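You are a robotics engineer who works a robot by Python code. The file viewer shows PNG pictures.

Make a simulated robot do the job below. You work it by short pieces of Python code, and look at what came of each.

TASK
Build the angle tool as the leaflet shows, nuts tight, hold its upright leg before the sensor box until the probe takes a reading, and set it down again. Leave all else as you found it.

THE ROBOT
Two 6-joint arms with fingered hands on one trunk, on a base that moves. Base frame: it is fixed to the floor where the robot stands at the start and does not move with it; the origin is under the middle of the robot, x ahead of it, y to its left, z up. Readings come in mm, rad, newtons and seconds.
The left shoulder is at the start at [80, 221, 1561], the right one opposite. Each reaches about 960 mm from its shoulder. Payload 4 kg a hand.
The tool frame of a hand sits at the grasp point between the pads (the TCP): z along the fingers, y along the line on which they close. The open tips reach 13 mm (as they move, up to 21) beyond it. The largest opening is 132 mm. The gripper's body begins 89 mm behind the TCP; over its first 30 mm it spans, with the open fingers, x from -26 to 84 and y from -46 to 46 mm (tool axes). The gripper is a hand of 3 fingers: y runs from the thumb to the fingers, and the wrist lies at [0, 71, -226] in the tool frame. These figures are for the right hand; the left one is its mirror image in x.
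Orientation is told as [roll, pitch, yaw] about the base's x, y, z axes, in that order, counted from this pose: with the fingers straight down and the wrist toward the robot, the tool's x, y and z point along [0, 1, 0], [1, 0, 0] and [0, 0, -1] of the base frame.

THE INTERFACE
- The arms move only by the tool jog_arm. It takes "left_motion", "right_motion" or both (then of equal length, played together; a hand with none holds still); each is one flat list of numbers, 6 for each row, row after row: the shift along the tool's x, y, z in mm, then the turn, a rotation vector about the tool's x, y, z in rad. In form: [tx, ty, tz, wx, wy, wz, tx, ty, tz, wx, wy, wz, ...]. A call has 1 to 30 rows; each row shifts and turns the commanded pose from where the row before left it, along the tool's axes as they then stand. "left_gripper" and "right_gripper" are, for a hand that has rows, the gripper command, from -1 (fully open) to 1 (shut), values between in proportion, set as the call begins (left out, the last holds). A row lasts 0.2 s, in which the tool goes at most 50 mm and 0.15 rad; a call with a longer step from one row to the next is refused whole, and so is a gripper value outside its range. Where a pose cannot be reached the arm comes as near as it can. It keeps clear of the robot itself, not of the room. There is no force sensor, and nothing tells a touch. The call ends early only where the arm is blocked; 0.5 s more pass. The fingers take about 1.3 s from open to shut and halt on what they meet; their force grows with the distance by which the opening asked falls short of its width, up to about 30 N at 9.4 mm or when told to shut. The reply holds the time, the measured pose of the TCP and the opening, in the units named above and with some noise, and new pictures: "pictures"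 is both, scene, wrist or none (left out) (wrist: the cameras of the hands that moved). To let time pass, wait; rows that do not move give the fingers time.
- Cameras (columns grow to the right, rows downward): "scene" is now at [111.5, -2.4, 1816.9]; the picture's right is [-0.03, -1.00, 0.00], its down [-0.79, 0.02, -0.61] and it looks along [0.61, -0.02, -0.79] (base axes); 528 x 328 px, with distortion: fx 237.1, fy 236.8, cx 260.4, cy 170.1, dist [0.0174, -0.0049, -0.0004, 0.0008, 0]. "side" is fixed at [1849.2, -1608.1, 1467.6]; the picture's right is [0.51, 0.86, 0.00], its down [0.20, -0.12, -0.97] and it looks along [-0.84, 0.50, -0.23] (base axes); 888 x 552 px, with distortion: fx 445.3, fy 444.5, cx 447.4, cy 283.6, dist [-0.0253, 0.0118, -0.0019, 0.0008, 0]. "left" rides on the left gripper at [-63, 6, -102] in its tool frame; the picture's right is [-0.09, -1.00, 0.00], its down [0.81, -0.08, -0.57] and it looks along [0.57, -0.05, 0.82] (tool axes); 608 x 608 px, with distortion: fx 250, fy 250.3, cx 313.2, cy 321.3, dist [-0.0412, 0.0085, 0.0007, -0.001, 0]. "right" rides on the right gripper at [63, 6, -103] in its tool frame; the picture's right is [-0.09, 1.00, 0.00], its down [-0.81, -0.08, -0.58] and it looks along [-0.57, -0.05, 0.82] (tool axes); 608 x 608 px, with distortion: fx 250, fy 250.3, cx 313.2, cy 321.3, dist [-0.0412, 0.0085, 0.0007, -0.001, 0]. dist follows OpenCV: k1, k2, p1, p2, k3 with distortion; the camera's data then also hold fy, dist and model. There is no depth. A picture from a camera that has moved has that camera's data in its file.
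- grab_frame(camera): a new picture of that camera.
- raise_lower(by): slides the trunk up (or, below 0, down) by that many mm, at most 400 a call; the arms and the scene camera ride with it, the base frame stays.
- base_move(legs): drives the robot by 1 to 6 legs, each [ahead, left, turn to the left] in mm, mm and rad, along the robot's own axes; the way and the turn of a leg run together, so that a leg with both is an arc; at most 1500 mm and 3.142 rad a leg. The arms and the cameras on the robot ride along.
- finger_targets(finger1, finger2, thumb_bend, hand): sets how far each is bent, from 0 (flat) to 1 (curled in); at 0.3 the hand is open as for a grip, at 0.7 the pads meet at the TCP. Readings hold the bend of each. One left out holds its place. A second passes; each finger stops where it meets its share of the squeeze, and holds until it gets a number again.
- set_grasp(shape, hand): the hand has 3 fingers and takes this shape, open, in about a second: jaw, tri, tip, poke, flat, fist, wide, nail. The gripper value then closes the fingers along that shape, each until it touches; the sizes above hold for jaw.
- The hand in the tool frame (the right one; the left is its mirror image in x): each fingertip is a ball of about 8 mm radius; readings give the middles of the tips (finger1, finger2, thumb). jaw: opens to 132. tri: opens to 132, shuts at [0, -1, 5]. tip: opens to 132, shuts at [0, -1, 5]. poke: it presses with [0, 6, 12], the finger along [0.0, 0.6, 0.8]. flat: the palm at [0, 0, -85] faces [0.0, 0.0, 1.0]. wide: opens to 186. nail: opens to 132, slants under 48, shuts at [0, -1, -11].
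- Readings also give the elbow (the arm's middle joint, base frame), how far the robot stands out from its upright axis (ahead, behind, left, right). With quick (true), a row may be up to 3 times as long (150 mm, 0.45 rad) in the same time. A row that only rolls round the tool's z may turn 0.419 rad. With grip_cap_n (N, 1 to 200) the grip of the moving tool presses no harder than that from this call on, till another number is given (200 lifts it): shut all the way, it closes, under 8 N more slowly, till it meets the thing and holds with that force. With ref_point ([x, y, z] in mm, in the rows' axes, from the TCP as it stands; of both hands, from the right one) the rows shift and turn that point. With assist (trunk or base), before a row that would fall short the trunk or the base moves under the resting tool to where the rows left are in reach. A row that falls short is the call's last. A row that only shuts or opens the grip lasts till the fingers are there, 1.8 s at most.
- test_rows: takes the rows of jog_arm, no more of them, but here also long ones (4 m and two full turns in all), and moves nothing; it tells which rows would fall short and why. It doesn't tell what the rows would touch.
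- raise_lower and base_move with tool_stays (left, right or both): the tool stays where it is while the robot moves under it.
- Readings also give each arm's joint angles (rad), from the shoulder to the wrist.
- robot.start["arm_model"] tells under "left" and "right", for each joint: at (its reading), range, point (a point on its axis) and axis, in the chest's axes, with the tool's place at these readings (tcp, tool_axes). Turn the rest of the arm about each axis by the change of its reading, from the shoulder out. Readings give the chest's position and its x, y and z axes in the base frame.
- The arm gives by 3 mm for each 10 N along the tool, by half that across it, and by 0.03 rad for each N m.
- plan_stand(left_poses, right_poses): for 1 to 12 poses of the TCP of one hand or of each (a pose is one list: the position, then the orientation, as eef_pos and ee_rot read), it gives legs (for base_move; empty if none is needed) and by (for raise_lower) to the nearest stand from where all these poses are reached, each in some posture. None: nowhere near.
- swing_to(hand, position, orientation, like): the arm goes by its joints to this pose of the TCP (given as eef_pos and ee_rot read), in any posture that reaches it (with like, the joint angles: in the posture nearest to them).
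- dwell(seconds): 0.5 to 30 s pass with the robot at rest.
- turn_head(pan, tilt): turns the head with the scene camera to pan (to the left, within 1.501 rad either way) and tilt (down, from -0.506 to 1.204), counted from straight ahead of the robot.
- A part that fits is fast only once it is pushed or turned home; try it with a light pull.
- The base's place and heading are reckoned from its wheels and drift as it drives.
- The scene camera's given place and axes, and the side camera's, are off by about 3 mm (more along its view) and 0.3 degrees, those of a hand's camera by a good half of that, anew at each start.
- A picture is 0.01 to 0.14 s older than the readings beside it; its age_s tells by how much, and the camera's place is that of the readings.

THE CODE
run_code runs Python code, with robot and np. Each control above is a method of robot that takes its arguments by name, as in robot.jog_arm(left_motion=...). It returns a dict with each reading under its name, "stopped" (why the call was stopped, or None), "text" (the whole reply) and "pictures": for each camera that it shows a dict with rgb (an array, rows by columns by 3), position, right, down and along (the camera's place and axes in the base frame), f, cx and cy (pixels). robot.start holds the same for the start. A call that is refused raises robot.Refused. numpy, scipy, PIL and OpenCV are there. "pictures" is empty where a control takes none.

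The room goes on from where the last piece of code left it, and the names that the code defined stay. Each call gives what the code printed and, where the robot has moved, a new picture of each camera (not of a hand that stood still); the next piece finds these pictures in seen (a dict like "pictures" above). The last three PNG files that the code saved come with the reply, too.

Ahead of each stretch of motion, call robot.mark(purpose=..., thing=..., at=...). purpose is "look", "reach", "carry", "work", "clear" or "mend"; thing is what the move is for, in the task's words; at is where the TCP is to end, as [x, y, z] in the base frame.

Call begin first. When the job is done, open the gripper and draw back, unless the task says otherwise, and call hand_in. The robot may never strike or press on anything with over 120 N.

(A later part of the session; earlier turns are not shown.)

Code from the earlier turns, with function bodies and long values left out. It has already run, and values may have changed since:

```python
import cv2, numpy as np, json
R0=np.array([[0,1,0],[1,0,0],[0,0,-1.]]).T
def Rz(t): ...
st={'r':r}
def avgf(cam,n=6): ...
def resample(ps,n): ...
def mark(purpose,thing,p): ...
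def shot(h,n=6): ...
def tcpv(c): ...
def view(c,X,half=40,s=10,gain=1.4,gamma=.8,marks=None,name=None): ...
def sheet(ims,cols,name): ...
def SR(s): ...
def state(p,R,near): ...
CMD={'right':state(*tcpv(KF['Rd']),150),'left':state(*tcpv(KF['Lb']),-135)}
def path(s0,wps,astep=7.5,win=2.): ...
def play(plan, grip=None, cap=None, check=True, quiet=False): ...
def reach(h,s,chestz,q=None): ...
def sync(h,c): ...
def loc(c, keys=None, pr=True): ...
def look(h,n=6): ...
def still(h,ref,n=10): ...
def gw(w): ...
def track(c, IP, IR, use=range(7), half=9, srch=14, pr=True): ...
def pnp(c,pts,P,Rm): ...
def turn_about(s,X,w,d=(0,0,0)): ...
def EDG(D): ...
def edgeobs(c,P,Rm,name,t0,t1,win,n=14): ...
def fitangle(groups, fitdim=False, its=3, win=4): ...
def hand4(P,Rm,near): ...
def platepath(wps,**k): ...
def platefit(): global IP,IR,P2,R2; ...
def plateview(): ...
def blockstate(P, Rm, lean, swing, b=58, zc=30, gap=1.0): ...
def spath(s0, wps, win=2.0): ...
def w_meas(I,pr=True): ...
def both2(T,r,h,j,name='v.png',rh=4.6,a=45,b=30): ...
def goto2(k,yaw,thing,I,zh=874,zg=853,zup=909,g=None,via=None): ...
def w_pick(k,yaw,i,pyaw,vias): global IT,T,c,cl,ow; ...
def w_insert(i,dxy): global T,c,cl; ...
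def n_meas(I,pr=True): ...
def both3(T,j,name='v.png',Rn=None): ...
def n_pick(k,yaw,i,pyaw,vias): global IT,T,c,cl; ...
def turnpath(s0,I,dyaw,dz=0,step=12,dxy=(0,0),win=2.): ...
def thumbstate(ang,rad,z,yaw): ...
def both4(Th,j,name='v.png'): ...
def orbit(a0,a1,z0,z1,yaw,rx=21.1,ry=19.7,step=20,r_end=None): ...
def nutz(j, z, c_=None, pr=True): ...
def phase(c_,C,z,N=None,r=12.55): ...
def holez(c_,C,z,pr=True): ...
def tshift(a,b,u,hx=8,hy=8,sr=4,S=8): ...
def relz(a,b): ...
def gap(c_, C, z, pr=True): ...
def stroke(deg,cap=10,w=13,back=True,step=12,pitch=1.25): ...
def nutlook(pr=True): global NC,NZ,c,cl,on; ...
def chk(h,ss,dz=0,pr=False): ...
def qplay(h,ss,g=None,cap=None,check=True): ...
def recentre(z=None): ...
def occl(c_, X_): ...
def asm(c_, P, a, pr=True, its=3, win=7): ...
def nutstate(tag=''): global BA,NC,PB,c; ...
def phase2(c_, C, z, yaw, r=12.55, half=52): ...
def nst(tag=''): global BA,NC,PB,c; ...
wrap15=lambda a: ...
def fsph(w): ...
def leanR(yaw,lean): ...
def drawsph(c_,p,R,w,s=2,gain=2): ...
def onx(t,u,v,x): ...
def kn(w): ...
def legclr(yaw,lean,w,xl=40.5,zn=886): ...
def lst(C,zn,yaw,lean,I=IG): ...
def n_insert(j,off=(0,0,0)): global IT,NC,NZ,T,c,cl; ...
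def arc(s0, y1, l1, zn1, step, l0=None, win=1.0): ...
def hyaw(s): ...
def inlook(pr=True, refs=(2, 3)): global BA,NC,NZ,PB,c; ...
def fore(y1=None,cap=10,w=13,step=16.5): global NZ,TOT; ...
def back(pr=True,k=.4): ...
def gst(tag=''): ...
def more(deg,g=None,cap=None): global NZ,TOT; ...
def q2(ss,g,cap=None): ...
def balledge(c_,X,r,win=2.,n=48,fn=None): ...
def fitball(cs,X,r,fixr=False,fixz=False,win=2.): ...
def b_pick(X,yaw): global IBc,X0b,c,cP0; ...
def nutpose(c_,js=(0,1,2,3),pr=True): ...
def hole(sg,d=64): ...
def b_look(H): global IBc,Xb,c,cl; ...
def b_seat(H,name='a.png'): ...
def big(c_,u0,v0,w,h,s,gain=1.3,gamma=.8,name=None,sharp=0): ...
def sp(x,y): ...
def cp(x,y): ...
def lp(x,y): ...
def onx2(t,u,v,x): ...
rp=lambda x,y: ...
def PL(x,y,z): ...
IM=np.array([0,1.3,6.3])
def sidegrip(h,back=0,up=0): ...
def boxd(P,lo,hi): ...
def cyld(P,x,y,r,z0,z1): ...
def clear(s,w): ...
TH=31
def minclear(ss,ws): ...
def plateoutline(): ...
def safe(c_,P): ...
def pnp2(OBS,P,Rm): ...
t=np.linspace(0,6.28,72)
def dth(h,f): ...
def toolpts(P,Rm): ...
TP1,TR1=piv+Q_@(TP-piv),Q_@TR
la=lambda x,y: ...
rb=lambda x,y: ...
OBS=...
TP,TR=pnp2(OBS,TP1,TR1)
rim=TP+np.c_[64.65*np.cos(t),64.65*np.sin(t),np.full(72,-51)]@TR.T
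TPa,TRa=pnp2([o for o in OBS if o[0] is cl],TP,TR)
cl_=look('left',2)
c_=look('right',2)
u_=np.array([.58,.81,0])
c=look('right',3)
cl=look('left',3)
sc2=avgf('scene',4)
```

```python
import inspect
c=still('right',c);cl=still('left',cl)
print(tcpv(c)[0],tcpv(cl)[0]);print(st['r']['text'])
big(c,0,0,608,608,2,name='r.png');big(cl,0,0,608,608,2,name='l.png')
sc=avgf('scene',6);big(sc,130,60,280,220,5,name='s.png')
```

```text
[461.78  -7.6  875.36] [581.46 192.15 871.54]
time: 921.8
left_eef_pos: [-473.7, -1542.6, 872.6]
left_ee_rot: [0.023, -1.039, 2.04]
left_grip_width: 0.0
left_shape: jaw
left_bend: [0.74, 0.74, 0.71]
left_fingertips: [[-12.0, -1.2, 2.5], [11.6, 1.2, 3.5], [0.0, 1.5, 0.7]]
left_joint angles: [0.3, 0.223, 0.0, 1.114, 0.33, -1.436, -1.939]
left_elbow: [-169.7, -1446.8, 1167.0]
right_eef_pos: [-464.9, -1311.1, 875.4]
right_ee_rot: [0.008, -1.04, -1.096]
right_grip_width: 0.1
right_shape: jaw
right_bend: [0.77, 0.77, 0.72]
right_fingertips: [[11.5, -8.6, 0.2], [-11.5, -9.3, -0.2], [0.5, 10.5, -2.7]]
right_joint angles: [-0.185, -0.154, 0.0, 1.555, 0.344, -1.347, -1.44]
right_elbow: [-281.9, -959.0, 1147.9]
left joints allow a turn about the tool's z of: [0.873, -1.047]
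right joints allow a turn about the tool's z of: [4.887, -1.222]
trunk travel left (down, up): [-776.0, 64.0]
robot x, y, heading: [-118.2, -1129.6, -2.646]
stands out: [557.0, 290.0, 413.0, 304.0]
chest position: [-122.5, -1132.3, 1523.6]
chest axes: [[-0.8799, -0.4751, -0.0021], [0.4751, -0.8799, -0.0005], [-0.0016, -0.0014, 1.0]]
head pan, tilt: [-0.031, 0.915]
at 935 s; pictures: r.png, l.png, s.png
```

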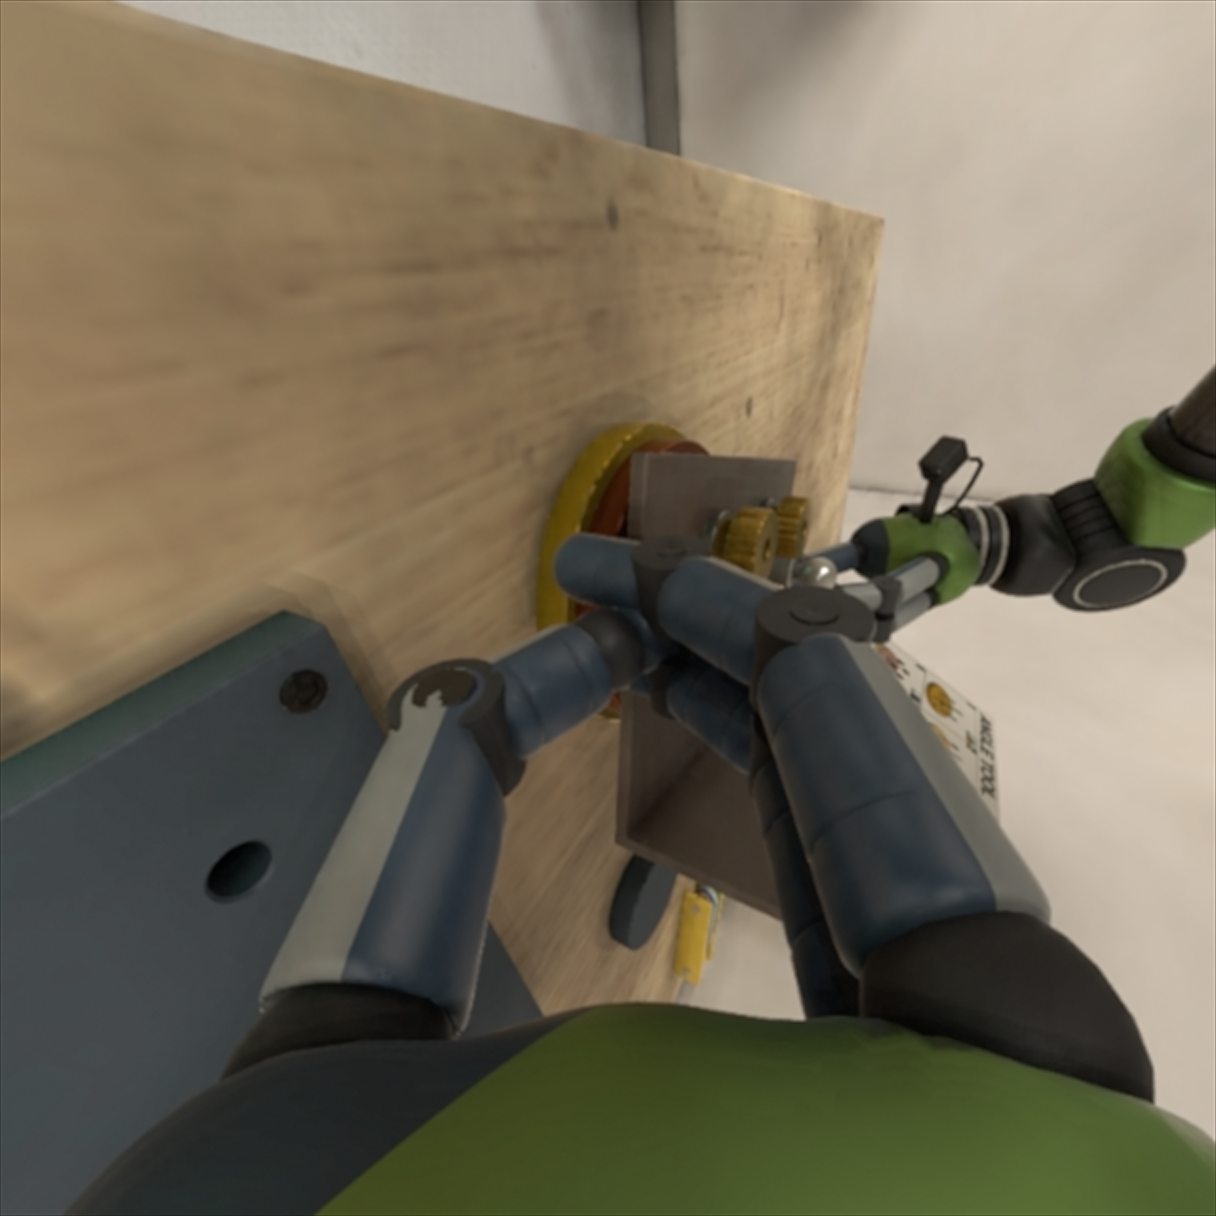

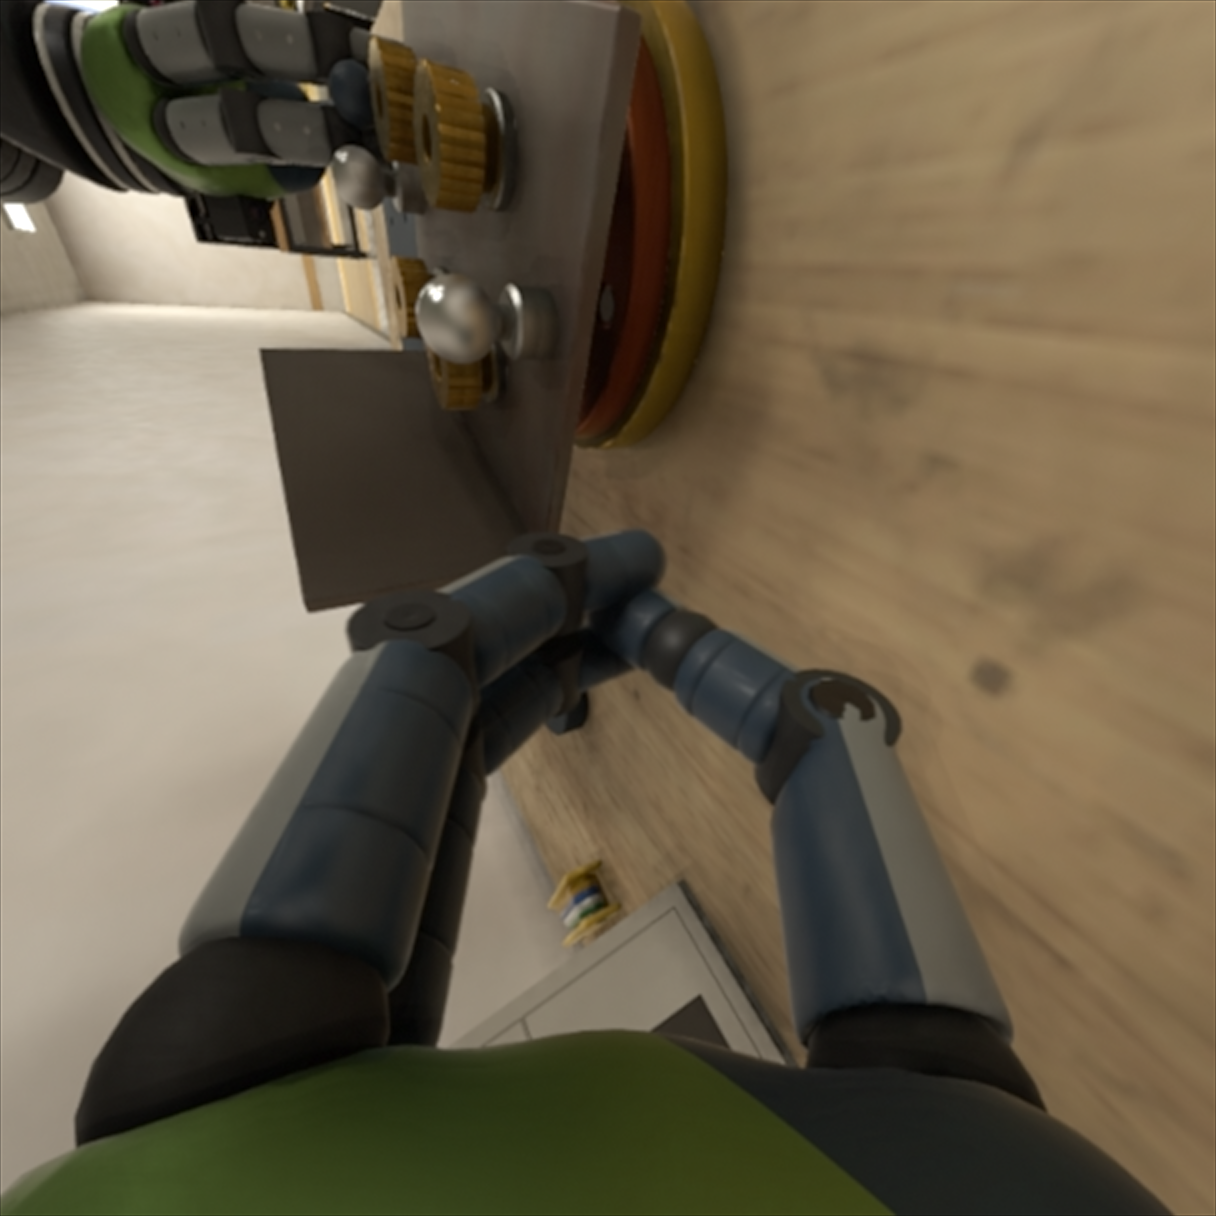

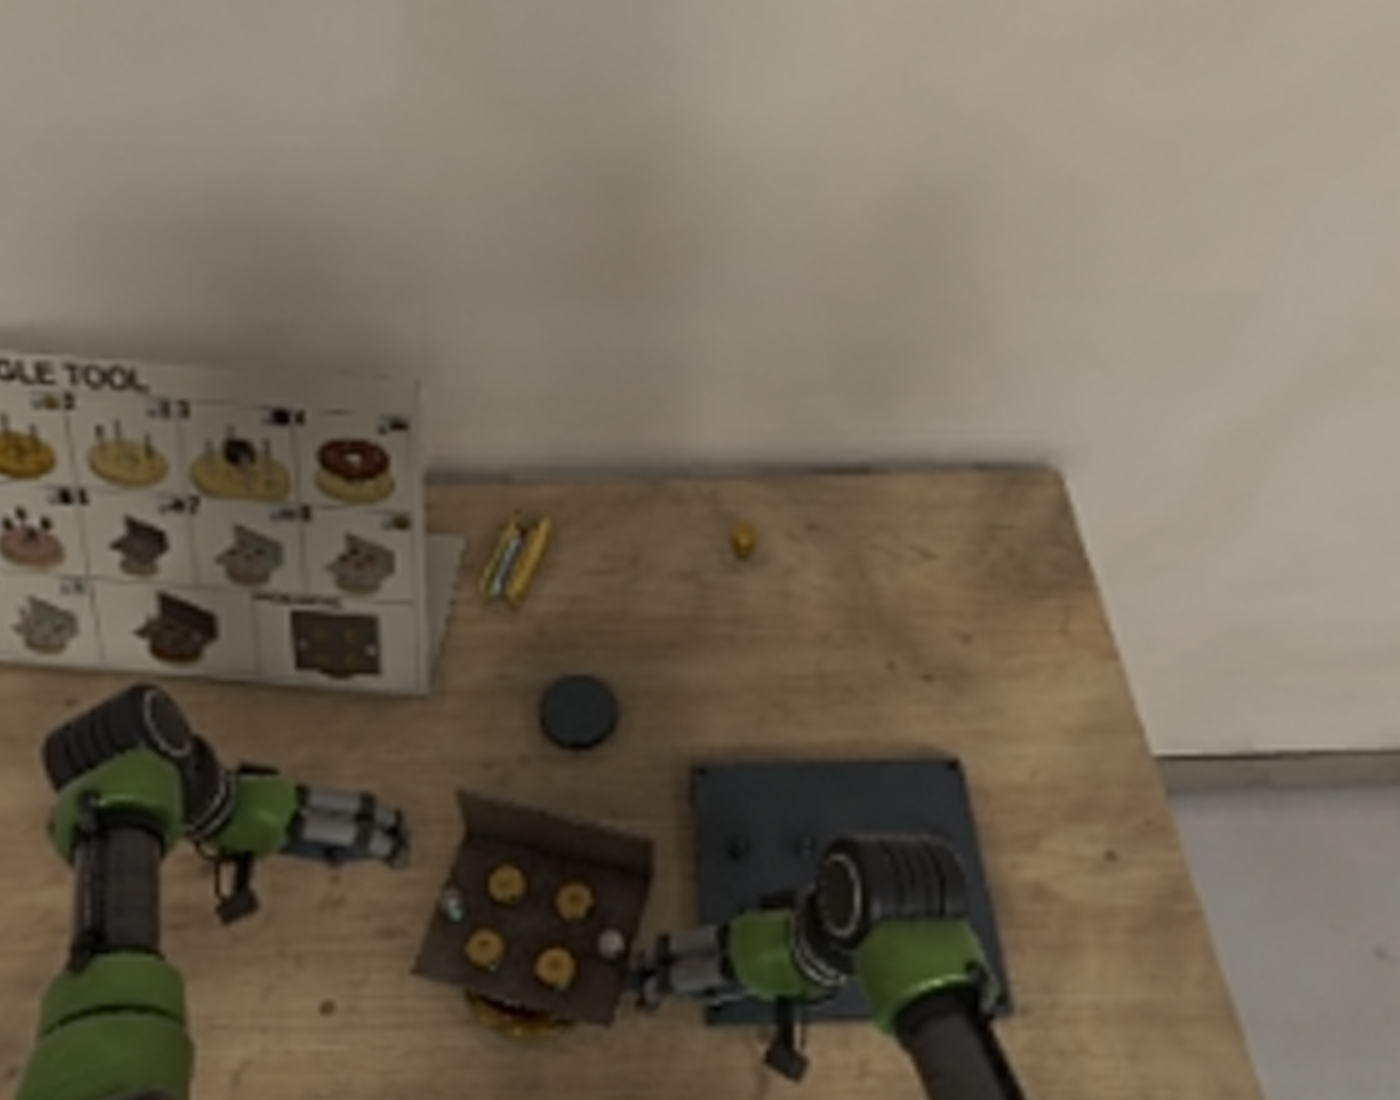

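```python
h2=lambda u,v:np.array([(u-.5)/2,(v-.5)/2])
OBS=[(cl,(-53.6,79.6,0),h2(622,8)),(cl,(66.5,-79.6,69.6),h2(264,349)),(cl,(66.5,79.6,69.6),h2(305,607)),(cl,(0,63.5,23),h2(458,318)),(cl,(0,-63.5,23),h2(358,177)),
(c,(-53.6,-79.6,0),h2(643,455)),(c,(-53.6,79.6,0),h2(795,461)),(c,(71.2,-79.6,-4.5),h2(616,842))]
TP,TR=pnp2(OBS,np.array([508,78,871.3]),Rz(np.radians(-15)))
Q=toolpts(TP,TR)
view(cl,TP+[0,40,10],half=170,s=4,marks=[Q],name='l.png');view(c,TP+[0,-40,0],half=140,s=5,marks=[Q],name='r.png')
print(R0,IM,TH)
```

```text
plate [507.28  78.35 870.12] ypr [-16.52  -0.18   0.28] res [ 0.7 -0.1 -1.7 -0.3  0.2 -1.5 -1.1  0.8  0.8  1.5  0.6  0.1  0.8 -0.7 -1.6  0.3]
[[ 0.  1.  0.]
 [ 1.  0.  0.]
 [ 0.  0. -1.]] [0.  1.3 6.3] 31
at 935 s; pictures: l.png, r.png
```

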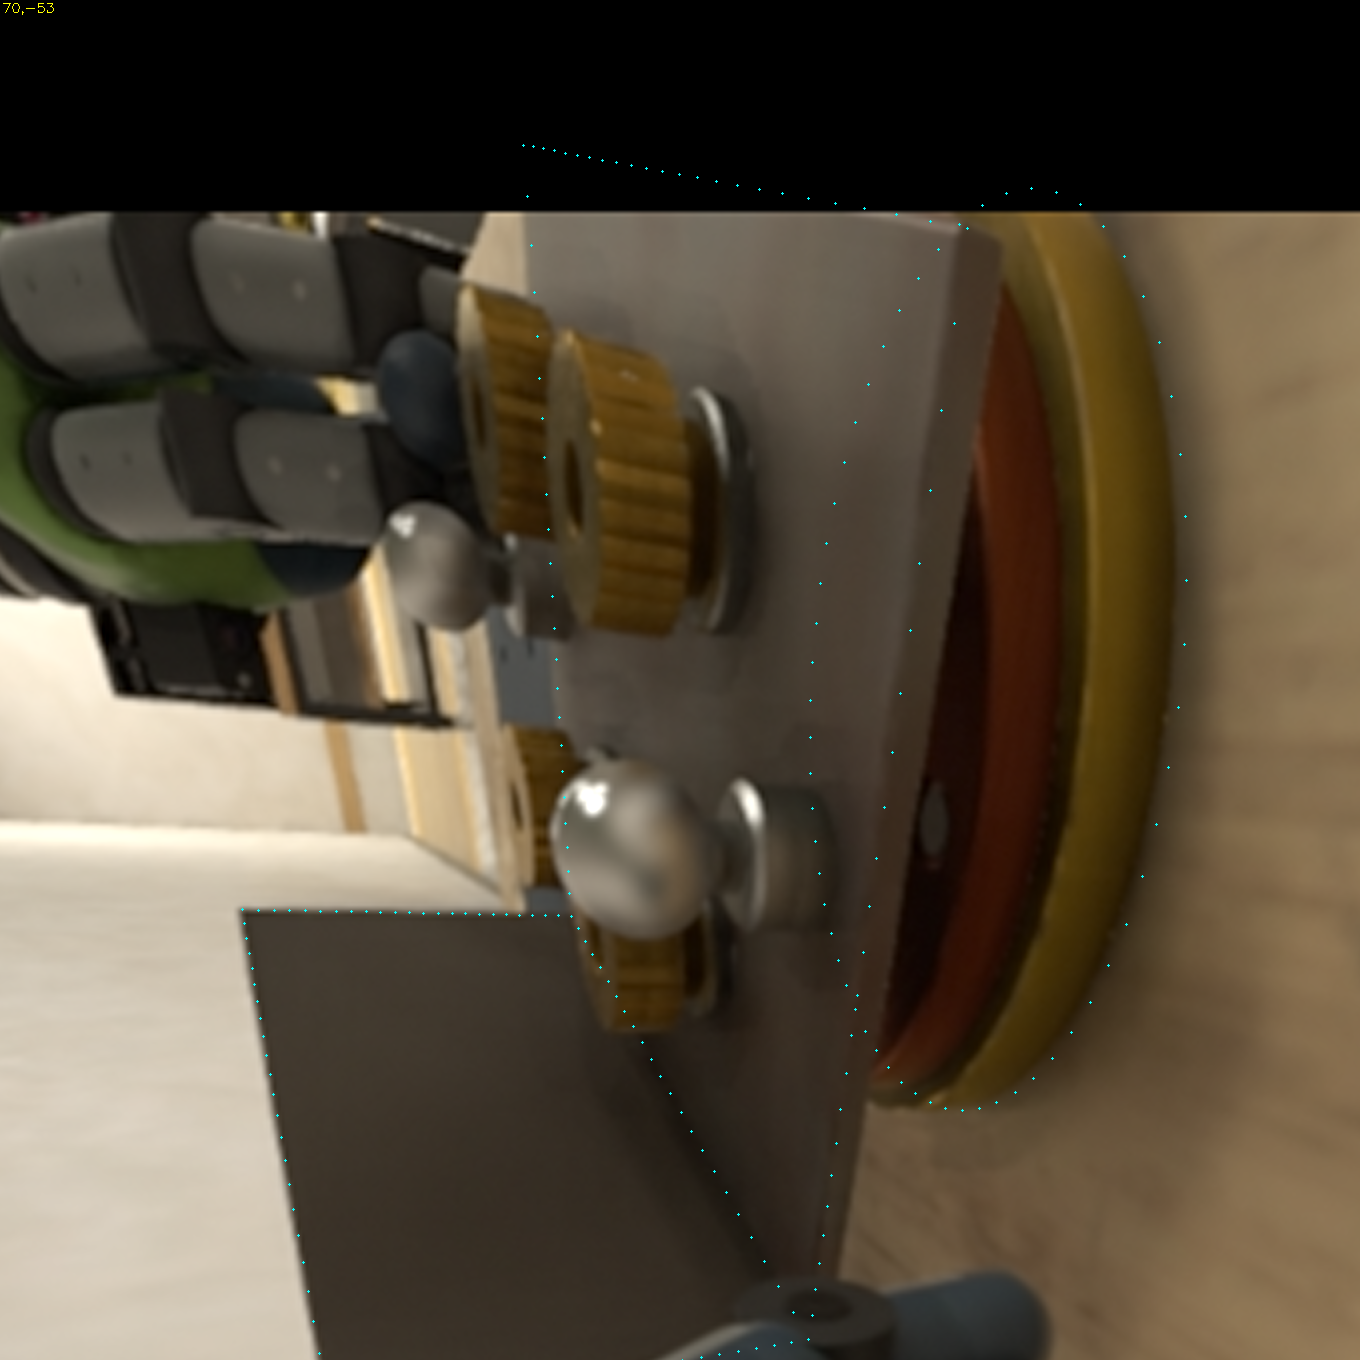

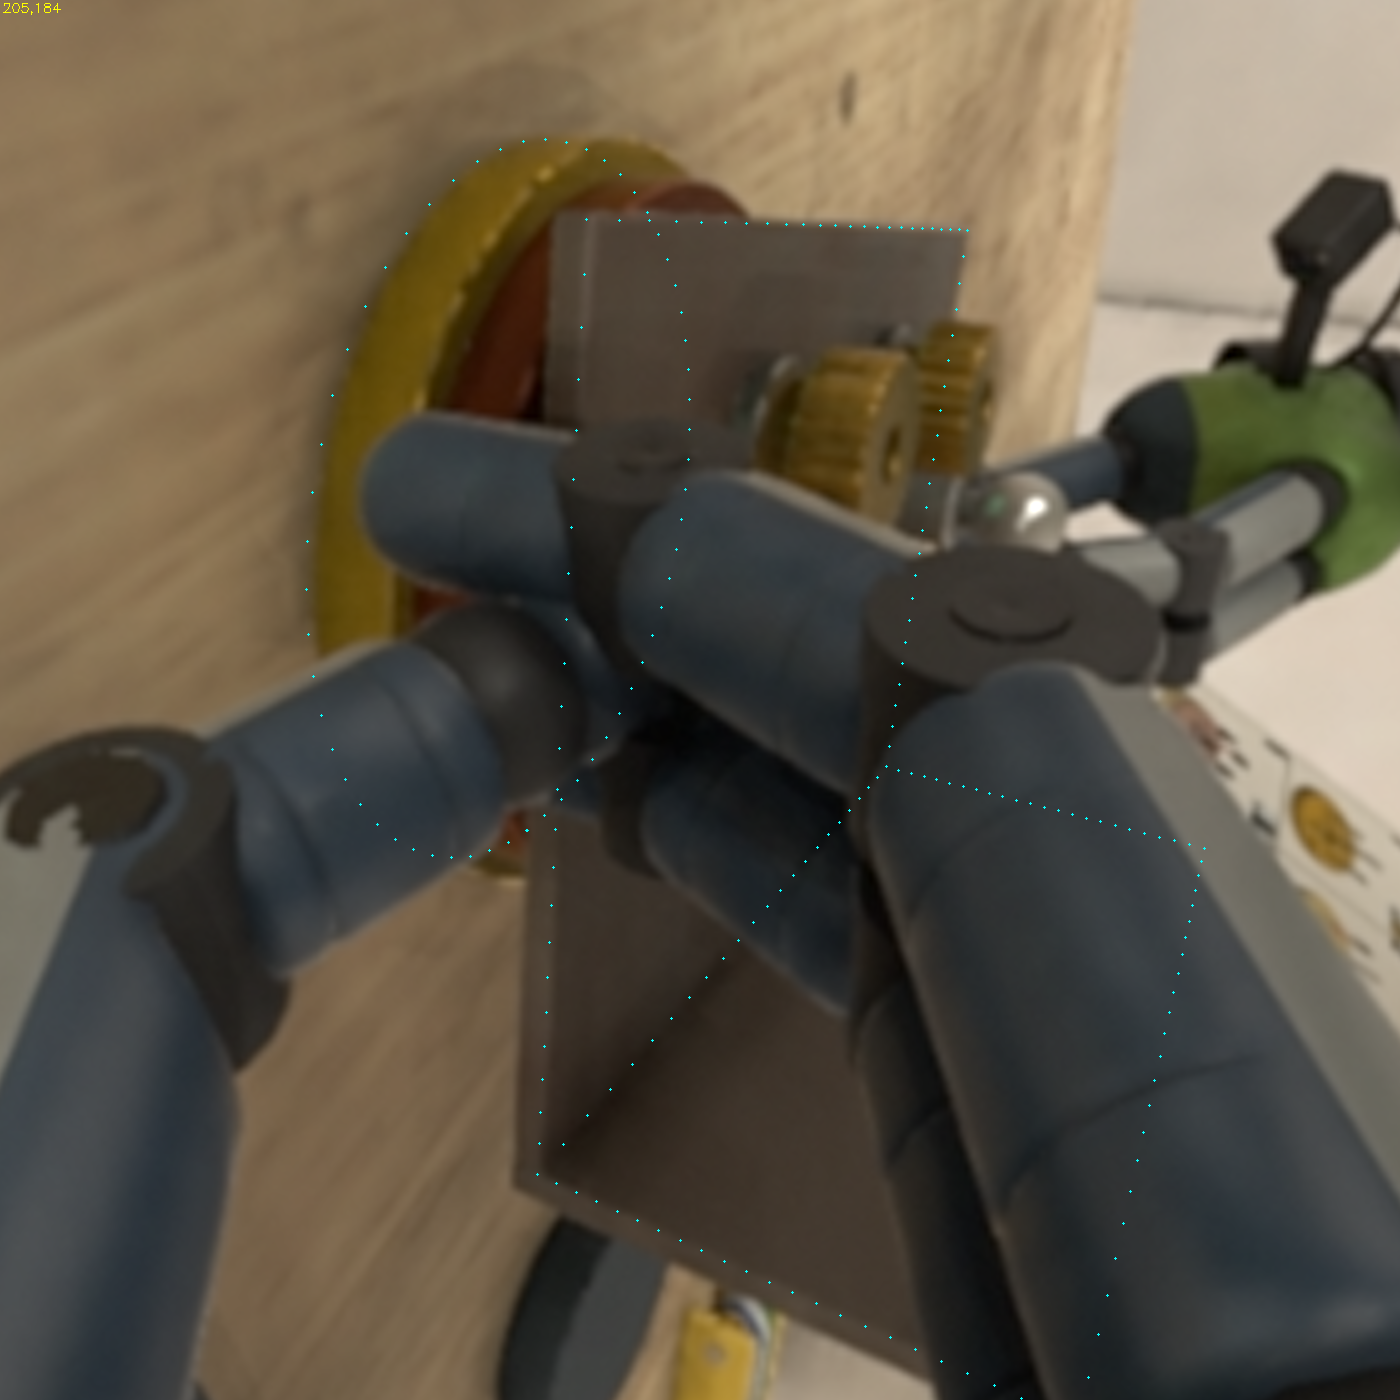

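```python
import copy
for k_,c_ in (('r',c),('l',cl)):
    c2=copy.copy(c_);c2['d']=c_['d'].copy()
    try:
        loc(c2);print(k_,'tcp after loc',tcpv(c2)[0],'before',tcpv(c_)[0])
    except Exception as e: print(e)
PB=np.array([507.3,78.4,871.3]);BA=-16.5
def sg2(h,th,ym=58,out=0,up=0):
    sg=1 if h=='left' else -1;R=Rz(np.radians(BA))@SR([0,0,0,-90*sg,-(90-th)*sg,0]);X=PL(38 if h=='left' else -34,sg*(ym+out),869.05+up)
    return state(X-R@IM,R,-90*sg)
for h in('left','right'):
    print(h,[ (j['range']) for j in robot.start['arm_model'][h]['joints']] if 'joints' in robot.start['arm_model'][h] else robot.start['arm_model'][h])
    for th in(15,20,25,31):
        s=sg2(h,th);q,er=reach(h,s,1523.6,q=st['r'][h+'_joint angles'])
        print(th,s,q.round(2),round(er,1),clear(s,20),clear(s,6))
```

```text
loc n 110 err [0.05 0.13] sd [0.15 0.14 0.23 0.86 0.8  0.6 ]
r tcp after loc [461.83  -7.64 875.58] before [461.78  -7.6  875.36]
loc n 193 err [0.04 0.1 ] sd [0.08 0.14 0.14 1.2  0.55 0.55]
l tcp after loc [581.49 192.13 871.54] before [581.46 192.15 871.54]
left {'at': [0.0, 0.63897, 0.0, 0.99065, -0.00017, -1.82509, -0.00052], 'range': [[-1.8675, 1.8675], [-1.15192, 2.16421], [0.0, 0.0], [0.03491, 2.56563], [-2.86234, 2.86234], [-2.00713, 2.00713], [-3.00197, 3.00197]], 'point': [[73.7, 221.0, 104.0], [74.1, 220.9, 0.4], [141.5, 220.9, -89.6], [329.3, 220.9, -277.0], [440.9, 220.9, -308.0], [673.0, 220.9, -293.5], [659.6, 220.9, -362.2]], 'axis': [[-0.0038, 0.0001, 1.0], [-0.0001, -1.0, 0.0001], [0.0, 0.0, 0.0], [-0.0001, -1.0, 0.0001], [-0.998, 0.0, -0.0626], [0.0, -1.0, -0.0001], [0.1905, -0.0001, 0.9817]], 'slides': [False, False, False, False, False, False, False], 'tcp': [720.6, 220.9, -525.0], 'tool_axes': [[0.0006, 1.0, 0.0], [0.8744, -0.0005, 0.4851], [0.4851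, -0.0003, -0.8744]]}
15 [562.03 129.38 869.42 -94.38 -74.39  15.92] [ 0.22  0.46  0.    0.58  0.53 -1.4  -2.26] 0.0 {'plate': 7.0, 'leg': 6.5, 'pin': 7.6, 'nut': 4.3, 'base': 0.1, 'bench': 3.1, 'board': 167.4, 'peg': 199.0} {'plate': 0.3, 'leg': 6.6, 'pin': 7.8, 'nut': 6.1, 'base': 3.5, 'bench': 5.8, 'board': 167.3, 'peg': 199.5}
20 [562.02 129.32 869.98 -95.78 -69.21  15.48] [ 0.19  0.38  0.    0.78  0.46 -1.44 -2.18] 0.0 {'plate': 6.6, 'leg': 6.0, 'pin': 7.4, 'nut': 2.8, 'base': 1.5, 'bench': 8.0, 'board': 165.9, 'peg': 197.5} {'plate': -0.0, 'leg': 6.0, 'pin': 7.6, 'nut': 5.2, 'base': 4.2, 'bench': 10.7, 'board': 166.4, 'peg': 198.6}
25 [561.99 129.22 870.53 -97.14 -64.06  14.92] [ 0.17  0.32  0.    0.92  0.39 -1.45 -2.11] 0.0 {'plate': 6.0, 'leg': 5.8, 'pin': 7.4, 'nut': 1.3, 'base': 3.0, 'bench': 13.2, 'board': 164.4, 'peg': 196.1} {'plate': -0.4, 'leg': 5.8, 'pin': 7.3, 'nut': 4.3, 'base': 5.0, 'bench': 15.7, 'board': 165.4, 'peg': 197.7}
31 [561.93 129.04 871.18 -98.67 -57.93  14.09] [ 0.13  0.27  0.    1.06  0.3  -1.47 -2.04] 0.0 {'plate': 4.6, 'leg': 5.8, 'pin': 7.8, 'nut': -0.3, 'base': 4.7, 'bench': 19.6, 'board': 162.6, 'peg': 194.4} {'plate': -0.9, 'leg': 5.8, 'pin': 7.3, 'nut': 3.3, 'base': 6.0, 'bench': 22.0, 'board': 164.3, 'peg': 196.7}
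right {'at': [0.04154, 0.81612, 0.0, 0.5147, -0.02967, -2.0258, -0.04485], 'range': [[-1.8675, 1.8675], [-1.15192, 2.16421], [0.0, 0.0], [0.03491, 2.56563], [-2.86234, 2.86234], [-2.00713, 2.00713], [-3.00197, 3.00197]], 'point': [[73.7, -220.7, 104.1], [74.1, -220.7, 0.4], [156.3, -224.1, -76.3], [373.9, -233.2, -227.7], [471.3, -237.2, -290.2], [697.2, -246.6, -344.7], [652.5, -246.6, -398.6]], 'axis': [[0.0038, -0.0001, -1.0], [-0.0415, -0.9991, -0.0001], [0.0, 0.0, 0.0], [-0.0415, -0.9991, -0.0001], [0.9714, -0.0404, -0.2342], [-0.0346, -0.999, 0.0287], [-0.6381, -0.0001, -0.77]], 'slides': [False, False, False, False, False, False, False], 'tcp': [627.9, -246.6, -570.7], 'tool_axes': [[0.0, 1.0, -0.0001], [1.0, 0.0, 0.0061], [0.0061, -0.0001, -1.0]]}
15 [456.4   26.29 869.42  85.62  74.39 -15.92] [-0.23 -0.25  0.    1.47  0.64 -1.   -1.35] 0.0 {'plate': 7.0, 'leg': 77.7, 'pin': 3.6, 'nut': 4.7, 'base': -1.7, 'bench': 3.1, 'board': 7.5, 'peg': 91.6} {'plate': 0.3, 'leg': 77.7, 'pin': 3.8, 'nut': 6.5, 'base': 2.5, 'bench': 5.8, 'board': 8.6, 'peg': 91.7}
20 [456.42  26.34 869.98  84.22  69.21 -15.48] [-0.27 -0.25  0.    1.53  0.51 -1.05 -1.22] 0.0 {'plate': 6.6, 'leg': 77.3, 'pin': 3.5, 'nut': 3.2, 'base': -0.2, 'bench': 8.0, 'board': 11.2, 'peg': 92.6} {'plate': -0.0, 'leg': 77.3, 'pin': 3.6, 'nut': 5.5, 'base': 3.2, 'bench': 10.7, 'board': 12.5, 'peg': 92.8}
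25 [456.45  26.44 870.53  82.86  64.06 -14.92] [-0.31 -0.25  0.    1.58  0.4  -1.11 -1.11] 0.0 {'plate': 6.0, 'leg': 77.2, 'pin': 3.4, 'nut': 1.8, 'base': 1.3, 'bench': 13.2, 'board': 14.0, 'peg': 93.8} {'plate': -0.4, 'leg': 77.2, 'pin': 3.3, 'nut': 4.7, 'base': 3.9, 'bench': 15.7, 'board': 16.3, 'peg': 94.1}
31 [456.5   26.63 871.18  81.33  57.93 -14.09] [-0.36 -0.24  0.    1.63  0.28 -1.2  -1.  ] 0.0 {'plate': 4.6, 'leg': 77.2, 'pin': 4.0, 'nut': 0.1, 'base': 3.1, 'bench': 19.6, 'board': 16.2, 'peg': 95.2} {'plate': -0.9, 'leg': 77.2, 'pin': 3.4, 'nut': 3.7, 'base': 4.9, 'bench': 22.0, 'board': 19.0, 'peg': 95.7}
at 935 s; pictures: none, as the robot has not moved
```

```python
sync('left',cl);sync('right',c);print(CMD)
TH=20
sL,sR=sg2('left',TH,out=34),sg2('right',TH,out=42)
o=Rz(np.radians(BA))@[0,-1,0]
pl={'left':path(CMD['left'],[dict(p=sL,v=14,a=4)]),'right':path(CMD['right'],[dict(d=o*13,v=12),dict(p=sR,v=10,a=4)])}
n=max(map(len,pl.values()));pl={h:resample(v,n) for h,v in pl.items()}
for h in pl:
    print(h,n,chk(h,pl[h]));
    for s in pl[h]: print({k:v for k,v in clear(s,17).items() if v<15})
```

```text
{'right': array([461.78,  -7.6 , 875.36,  89.46,  59.5 ,  -0.57]), 'left': array([581.46, 192.15, 871.54, -90.68, -59.38,  -0.04])}
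left 8 0.009463926069556402
{}
{}
{}
{'plate': 13.1, 'bench': 13.2}
{'plate': 9.5, 'leg': 12.4, 'bench': 10.9}
{'plate': 7.3, 'leg': 10.4, 'bench': 9.2}
{'plate': 6.7, 'leg': 9.9, 'bench': 8.6}
{'plate': 6.7, 'leg': 9.9, 'bench': 8.6}
right 8 0.027881799631409014
{'plate': 8.2, 'pin': 3.5, 'board': 8.1}
{'plate': 9.6, 'pin': 9.2, 'board': 7.5}
{'plate': 11.4, 'pin': 13.4, 'board': 5.4}
{'plate': 11.4, 'board': 2.3}
{'plate': 11.4, 'bench': 14.9, 'board': 0.5}
{'plate': 11.5, 'bench': 11.7, 'board': 1.0}
{'plate': 11.5, 'bench': 9.4, 'board': 3.4}
{'plate': 11.5, 'bench': 8.6, 'board': 4.1}
at 935 s; pictures: none, as the robot has not moved
```

```python
sL,sR=sg2('left',TH,out=32),sg2('right',TH,out=31)
pl={'left':path(CMD['left'],[dict(p=sL,v=14,a=4)]),'right':path(CMD['right'],[dict(d=o*9+[0,0,1],v=10),dict(p=sg2('right',29,out=39,up=2),v=10,a=5),dict(p=sR,v=10,a=4)])}
n=max(map(len,pl.values()));pl={h:resample(v,n) for h,v in pl.items()}
m=99
for s in pl['right']:
    d_=clear(s,17);print({k:v for k,v in d_.items() if v<15});m=min(m,d_['board'])
if m>4:
    mark('mend','angle tool',sR[:3])
    play(pl,{'left':gw(17),'right':gw(17)},cap=15)
    c=shot('right',8);cl=shot('left',8);loc(c);loc(cl)
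    for c_ in(c,cl): print(state(*tcpv(c_),CMD[c_['hand']][3])-CMD[c_['hand']])
    Q=toolpts(PB,Rz(np.radians(BA)))
    view(cl,PL(20,70,869),half=130,s=5,marks=[Q],name='l.png');view(c,PL(-20,-70,869),half=130,s=5,marks=[Q],name='r.png')
```

```text
{'plate': 8.4, 'pin': 3.0, 'board': 8.4}
{'plate': 9.3, 'pin': 7.1, 'board': 8.5}
{'plate': 9.8, 'pin': 10.5, 'board': 7.9}
{'plate': 9.3, 'pin': 12.6, 'board': 7.2}
{'plate': 8.8, 'pin': 14.6, 'board': 8.7}
{'plate': 7.9, 'pin': 14.8, 'board': 8.0}
{'plate': 6.7, 'pin': 13.5, 'bench': 12.9, 'board': 5.0}
{'plate': 6.0, 'pin': 12.4, 'bench': 9.7, 'board': 3.1}
{'plate': 5.7, 'pin': 12.0, 'bench': 8.6, 'board': 2.5}
at 935 s; pictures: none, as the robot has not moved
```

```python
TH=21
sL,sR=sg2('left',TH,out=26),sg2('right',TH,out=24)
pl={'left':path(CMD['left'],[dict(p=sL,v=14,a=4)]),'right':path(CMD['right'],[dict(d=o*9+[0,0,1],v=10),dict(p=sg2('right',28,out=37,up=2),v=10,a=5),dict(p=sR,v=9,a=4)])}
n=max(map(len,pl.values()));pl={h:resample(v,n) for h,v in pl.items()}
m=99
for s in pl['right']:
    d_=clear(s,17);print({k:v for k,v in d_.items() if v<15});m=min(m,d_['board'])
if m>4:
    mark('mend','angle tool',sR[:3])
    play(pl,{'left':gw(17),'right':gw(17)},cap=15)
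    c=shot('right',8);cl=shot('left',8);loc(c);loc(cl)
    for c_ in(c,cl): print(state(*tcpv(c_),CMD[c_['hand']][3])-CMD[c_['hand']])
    Q=toolpts(PB,Rz(np.radians(BA)))
    view(cl,PL(20,70,869),half=130,s=5,marks=[Q],name='l.png');view(c,PL(-20,-70,869),half=130,s=5,marks=[Q],name='r.png')
```

```text
{'plate': 8.4, 'pin': 3.1, 'board': 8.4}
{'plate': 9.3, 'pin': 7.2, 'board': 8.4}
{'plate': 9.6, 'pin': 10.3, 'board': 7.3}
{'plate': 8.8, 'pin': 12.2, 'board': 6.7}
{'plate': 7.6, 'pin': 13.0, 'board': 7.1}
{'plate': 5.9, 'pin': 11.1, 'bench': 14.5, 'board': 5.0}
{'plate': 5.4, 'pin': 8.6, 'bench': 10.9, 'board': 3.0}
{'plate': 5.2, 'pin': 7.8, 'bench': 9.6, 'board': 2.8}
at 935 s; pictures: none, as the robot has not moved
```

```python
sL,sR=sg2('left',TH,out=26),sg2('right',26,out=26)
pl={'left':path(CMD['left'],[dict(p=sL,v=14,a=4)]),'right':path(CMD['right'],[dict(d=o*9+[0,0,1],v=10),dict(p=sg2('right',29,out=36,up=2),v=10,a=5),dict(p=sR,v=9,a=4)])}
n=max(map(len,pl.values()));pl={h:resample(v,n) for h,v in pl.items()}
m=99
for s in pl['right']:
    d_=clear(s,17);print({k:v for k,v in d_.items() if v<15});m=min(m,d_['board'])
print([clear(s,17)['board'] for s in path(sR,[dict(p=sg2('right',TH),v=5,a=2)])])
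if m>4:
    mark('mend','angle tool',sR[:3])
    play(pl,{'left':gw(17),'right':gw(17)},cap=15)
    c=shot('right',8);cl=shot('left',8);loc(c);loc(cl)
    for c_ in(c,cl): print(state(*tcpv(c_),CMD[c_['hand']][3])-CMD[c_['hand']])
    Q=toolpts(PB,Rz(np.radians(BA)))
    view(cl,PL(20,70,869),half=130,s=5,marks=[Q],name='l.png');view(c,PL(-20,-70,869),half=130,s=5,marks=[Q],name='r.png')
```

```text
{'plate': 8.4, 'pin': 2.9, 'board': 8.4}
{'plate': 9.2, 'pin': 6.8, 'board': 8.6}
{'plate': 9.6, 'pin': 9.6, 'board': 8.0}
{'plate': 8.7, 'pin': 10.9, 'board': 7.0}
{'plate': 7.8, 'pin': 12.3, 'board': 8.2}
{'plate': 6.0, 'pin': 11.4, 'board': 7.7}
{'plate': 4.9, 'pin': 9.1, 'board': 5.5}
{'plate': 4.6, 'pin': 8.1, 'bench': 14.8, 'board': 4.3}
[3.9, 3.2, 3.5, 4.3, 6.9, 10.6, 11.8, 12.3]
left t 937.1 cmd [569.4  154.23 870.09 -96.06 -68.18  15.38] read-cmd [-0.01 -0.77  0.21 -0.   -0.17 -0.08] w 17.1 tips [[-12.0, 15.8, 6.6], [11.8, 17.1, 4.7], [-0.1, -17.1, 4.3]]
right t 937.1 cmd [449.07   1.54 870.64  82.6   63.04 -14.79] read-cmd [ 2.2   0.28  0.86 -0.26 -0.33 -0.25] w 4.8 tips [[11.9, -4.4, -1.2], [-12.1, -3.6, -2.6], [0.4, 4.5, -4.5]]
loc n 116 err [0.04 0.14] sd [0.15 0.14 0.23 0.62 0.95 0.61]
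loc n 134 err [0.09 0.17] sd [0.13 0.14 0.15 1.08 0.62 0.7 ]
[ 0.26 -0.37  0.58 -0.18 -0.34 -0.09]
[ 0.86 -0.11 -0.72  0.1  -0.13 -0.13]
at 940 s; pictures: scene, right, left, side, l.png, r.png
```

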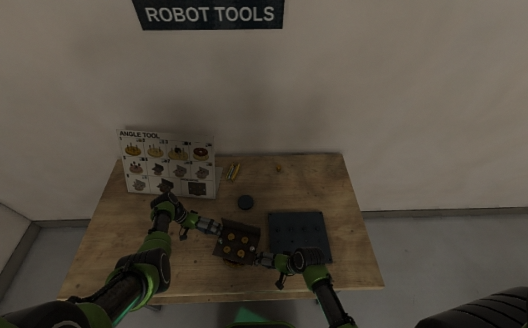

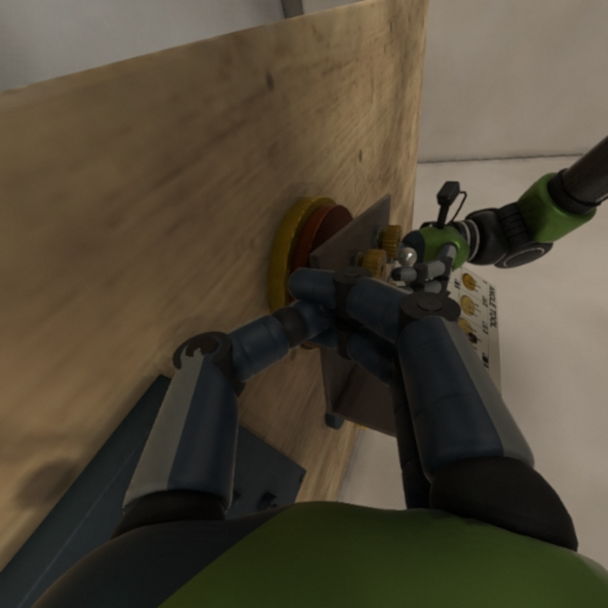

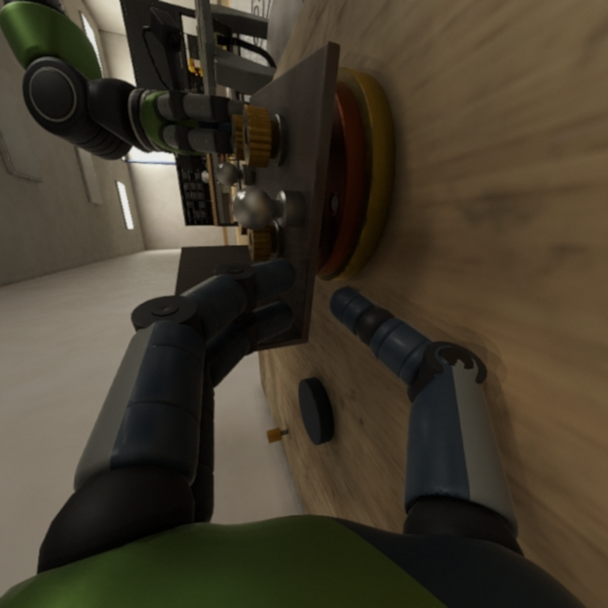

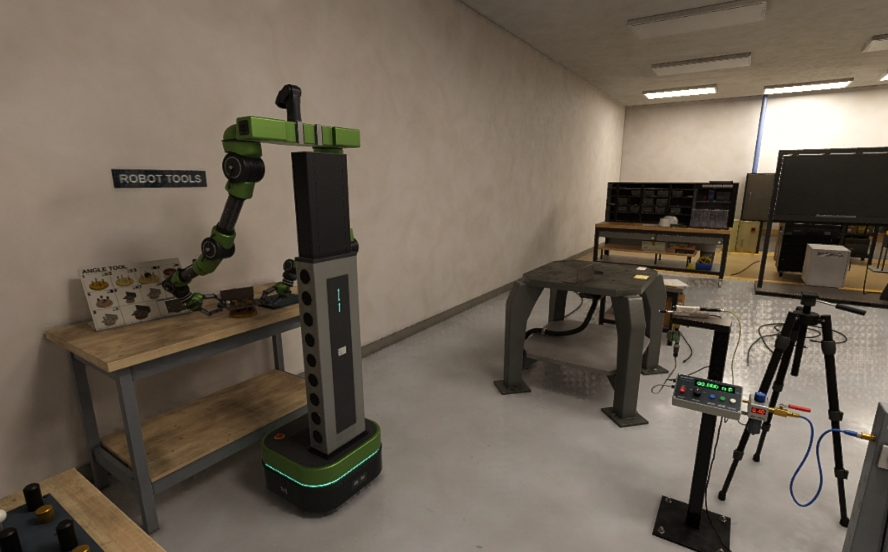

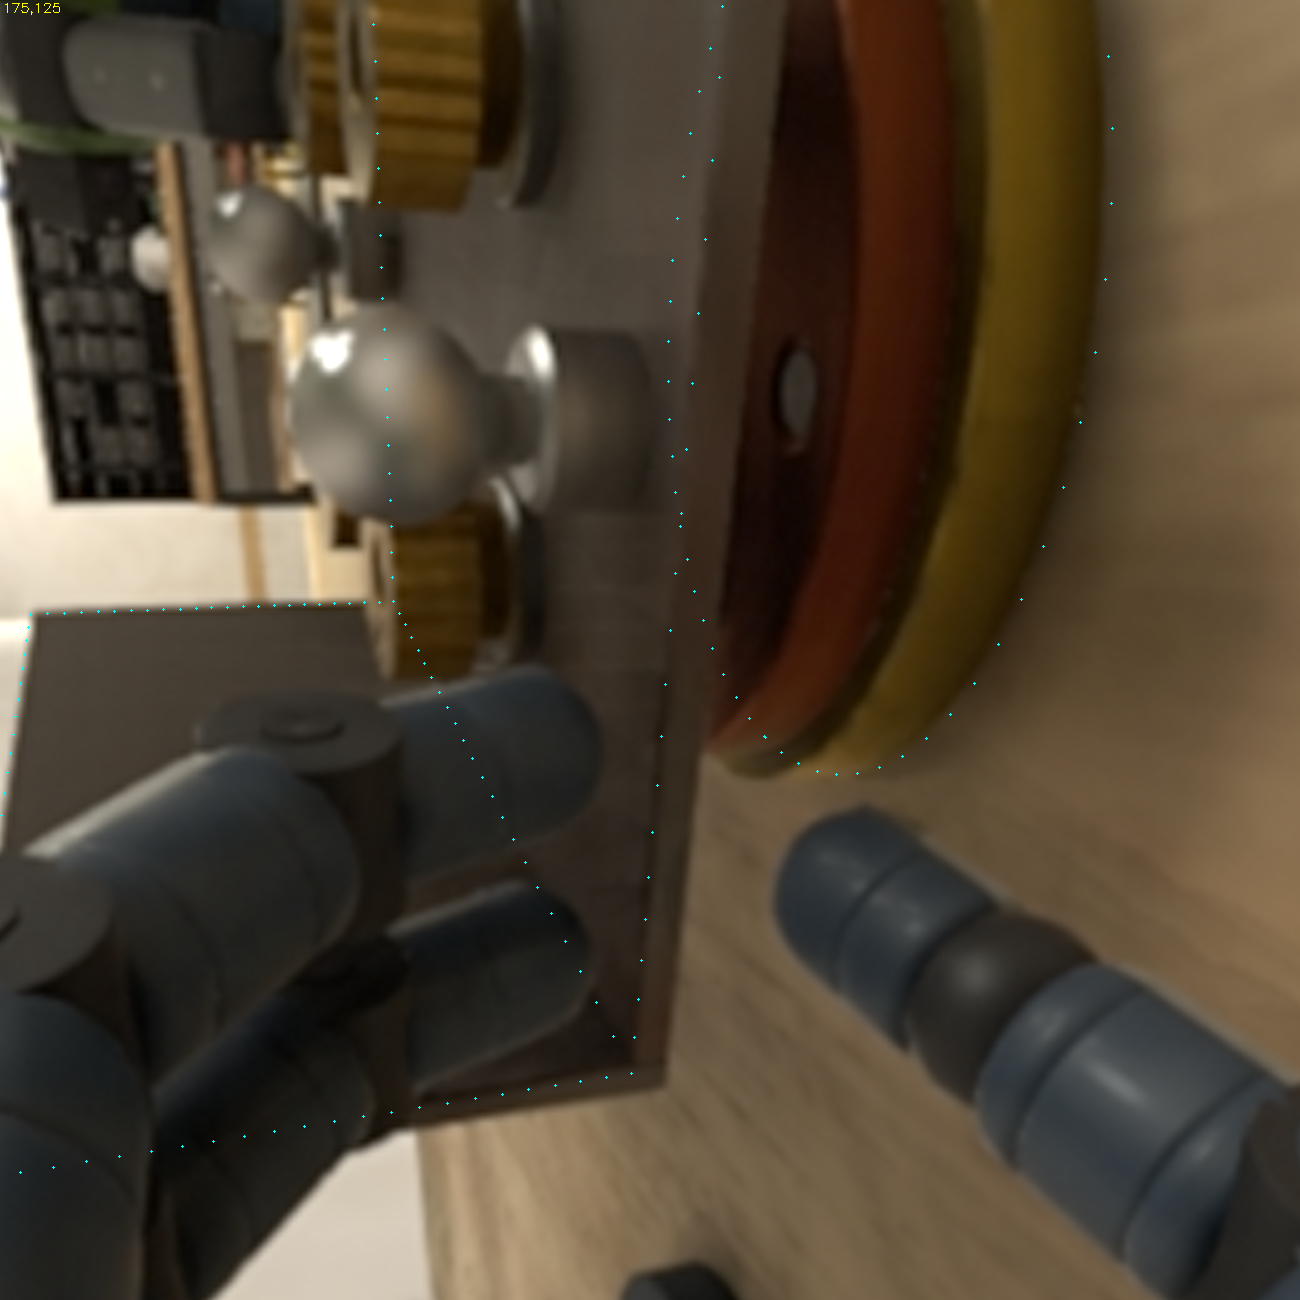

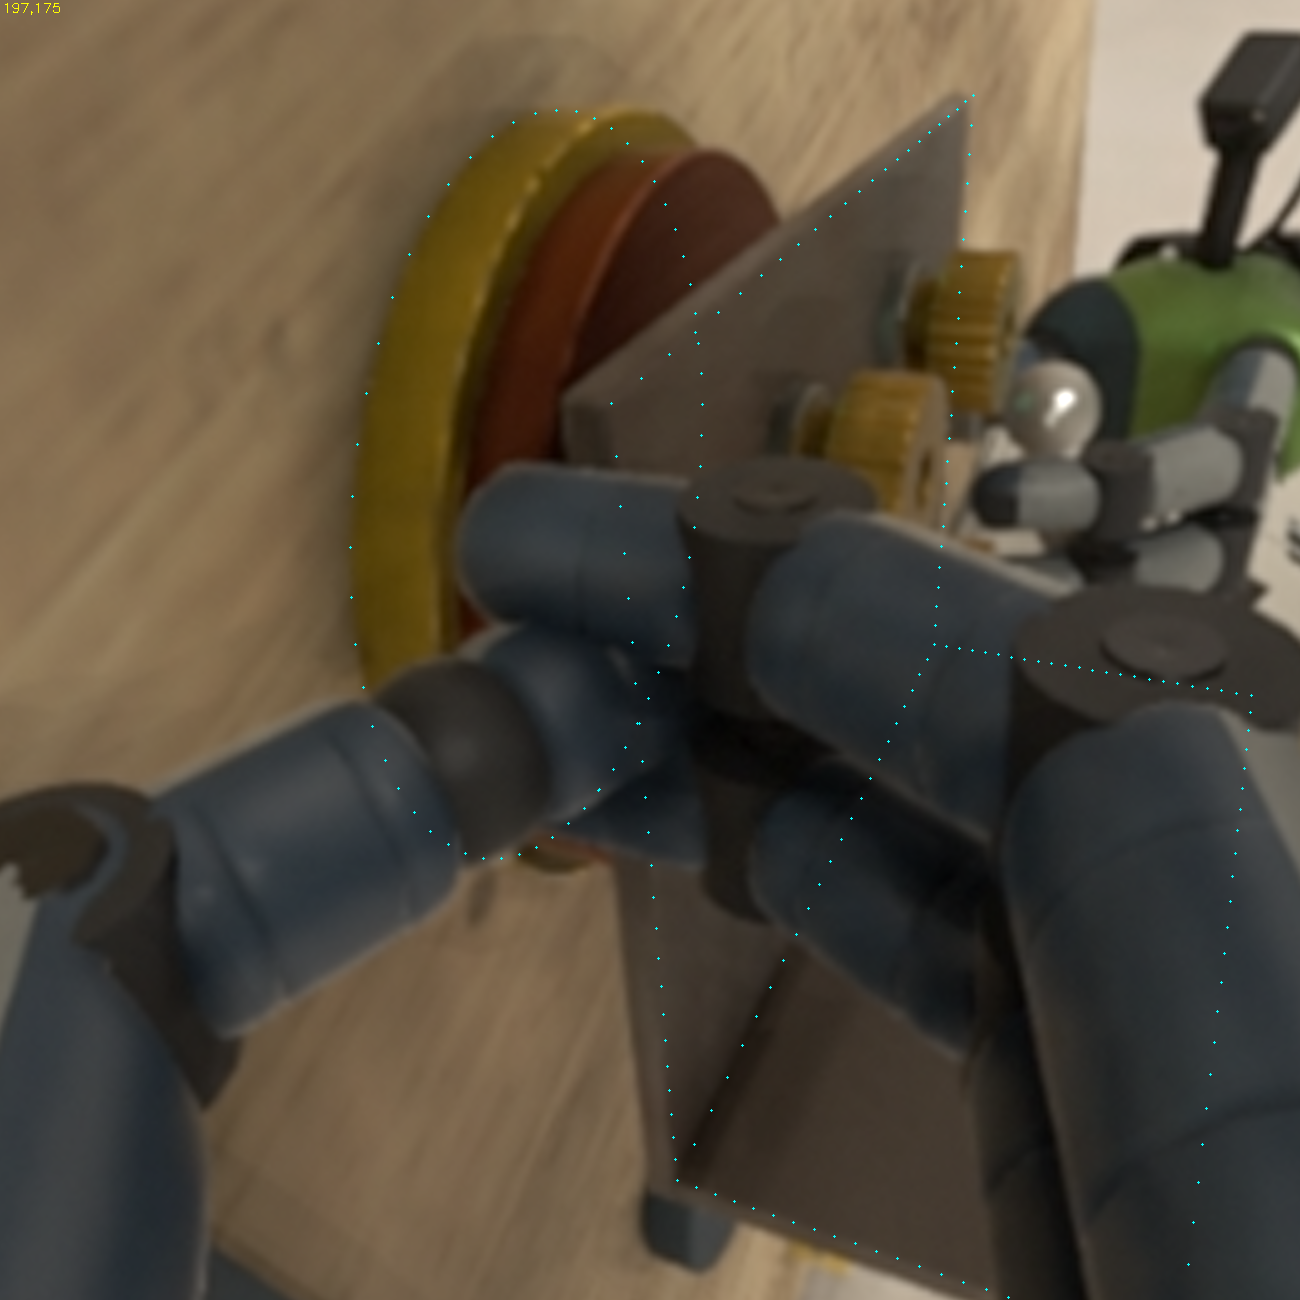

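```python
r=robot.grab_frame(camera='right');print(r['text'])
s=state(*tcpv(c),84)
if 'right_fingertips' in r:
    for t in r['right_fingertips']:
        X=s[:3]+SR(s)@(np.array(t)+[0,1.3,2]);print(np.r_[(X[:2]-PB[:2])@Rz(np.radians(BA))[:2,:2],X[2]])
sc=avgf('scene',6);big(sc,205,205,110,80,12,gain=2,name='s.png')
big(c,250,240,140,140,9,gain=2.2,name='r.png')
big(cl,180,60,130,130,9,gain=1.6,name='l.png')
```

```text
taken
at 943 s; pictures: s.png, r.png, l.png
```

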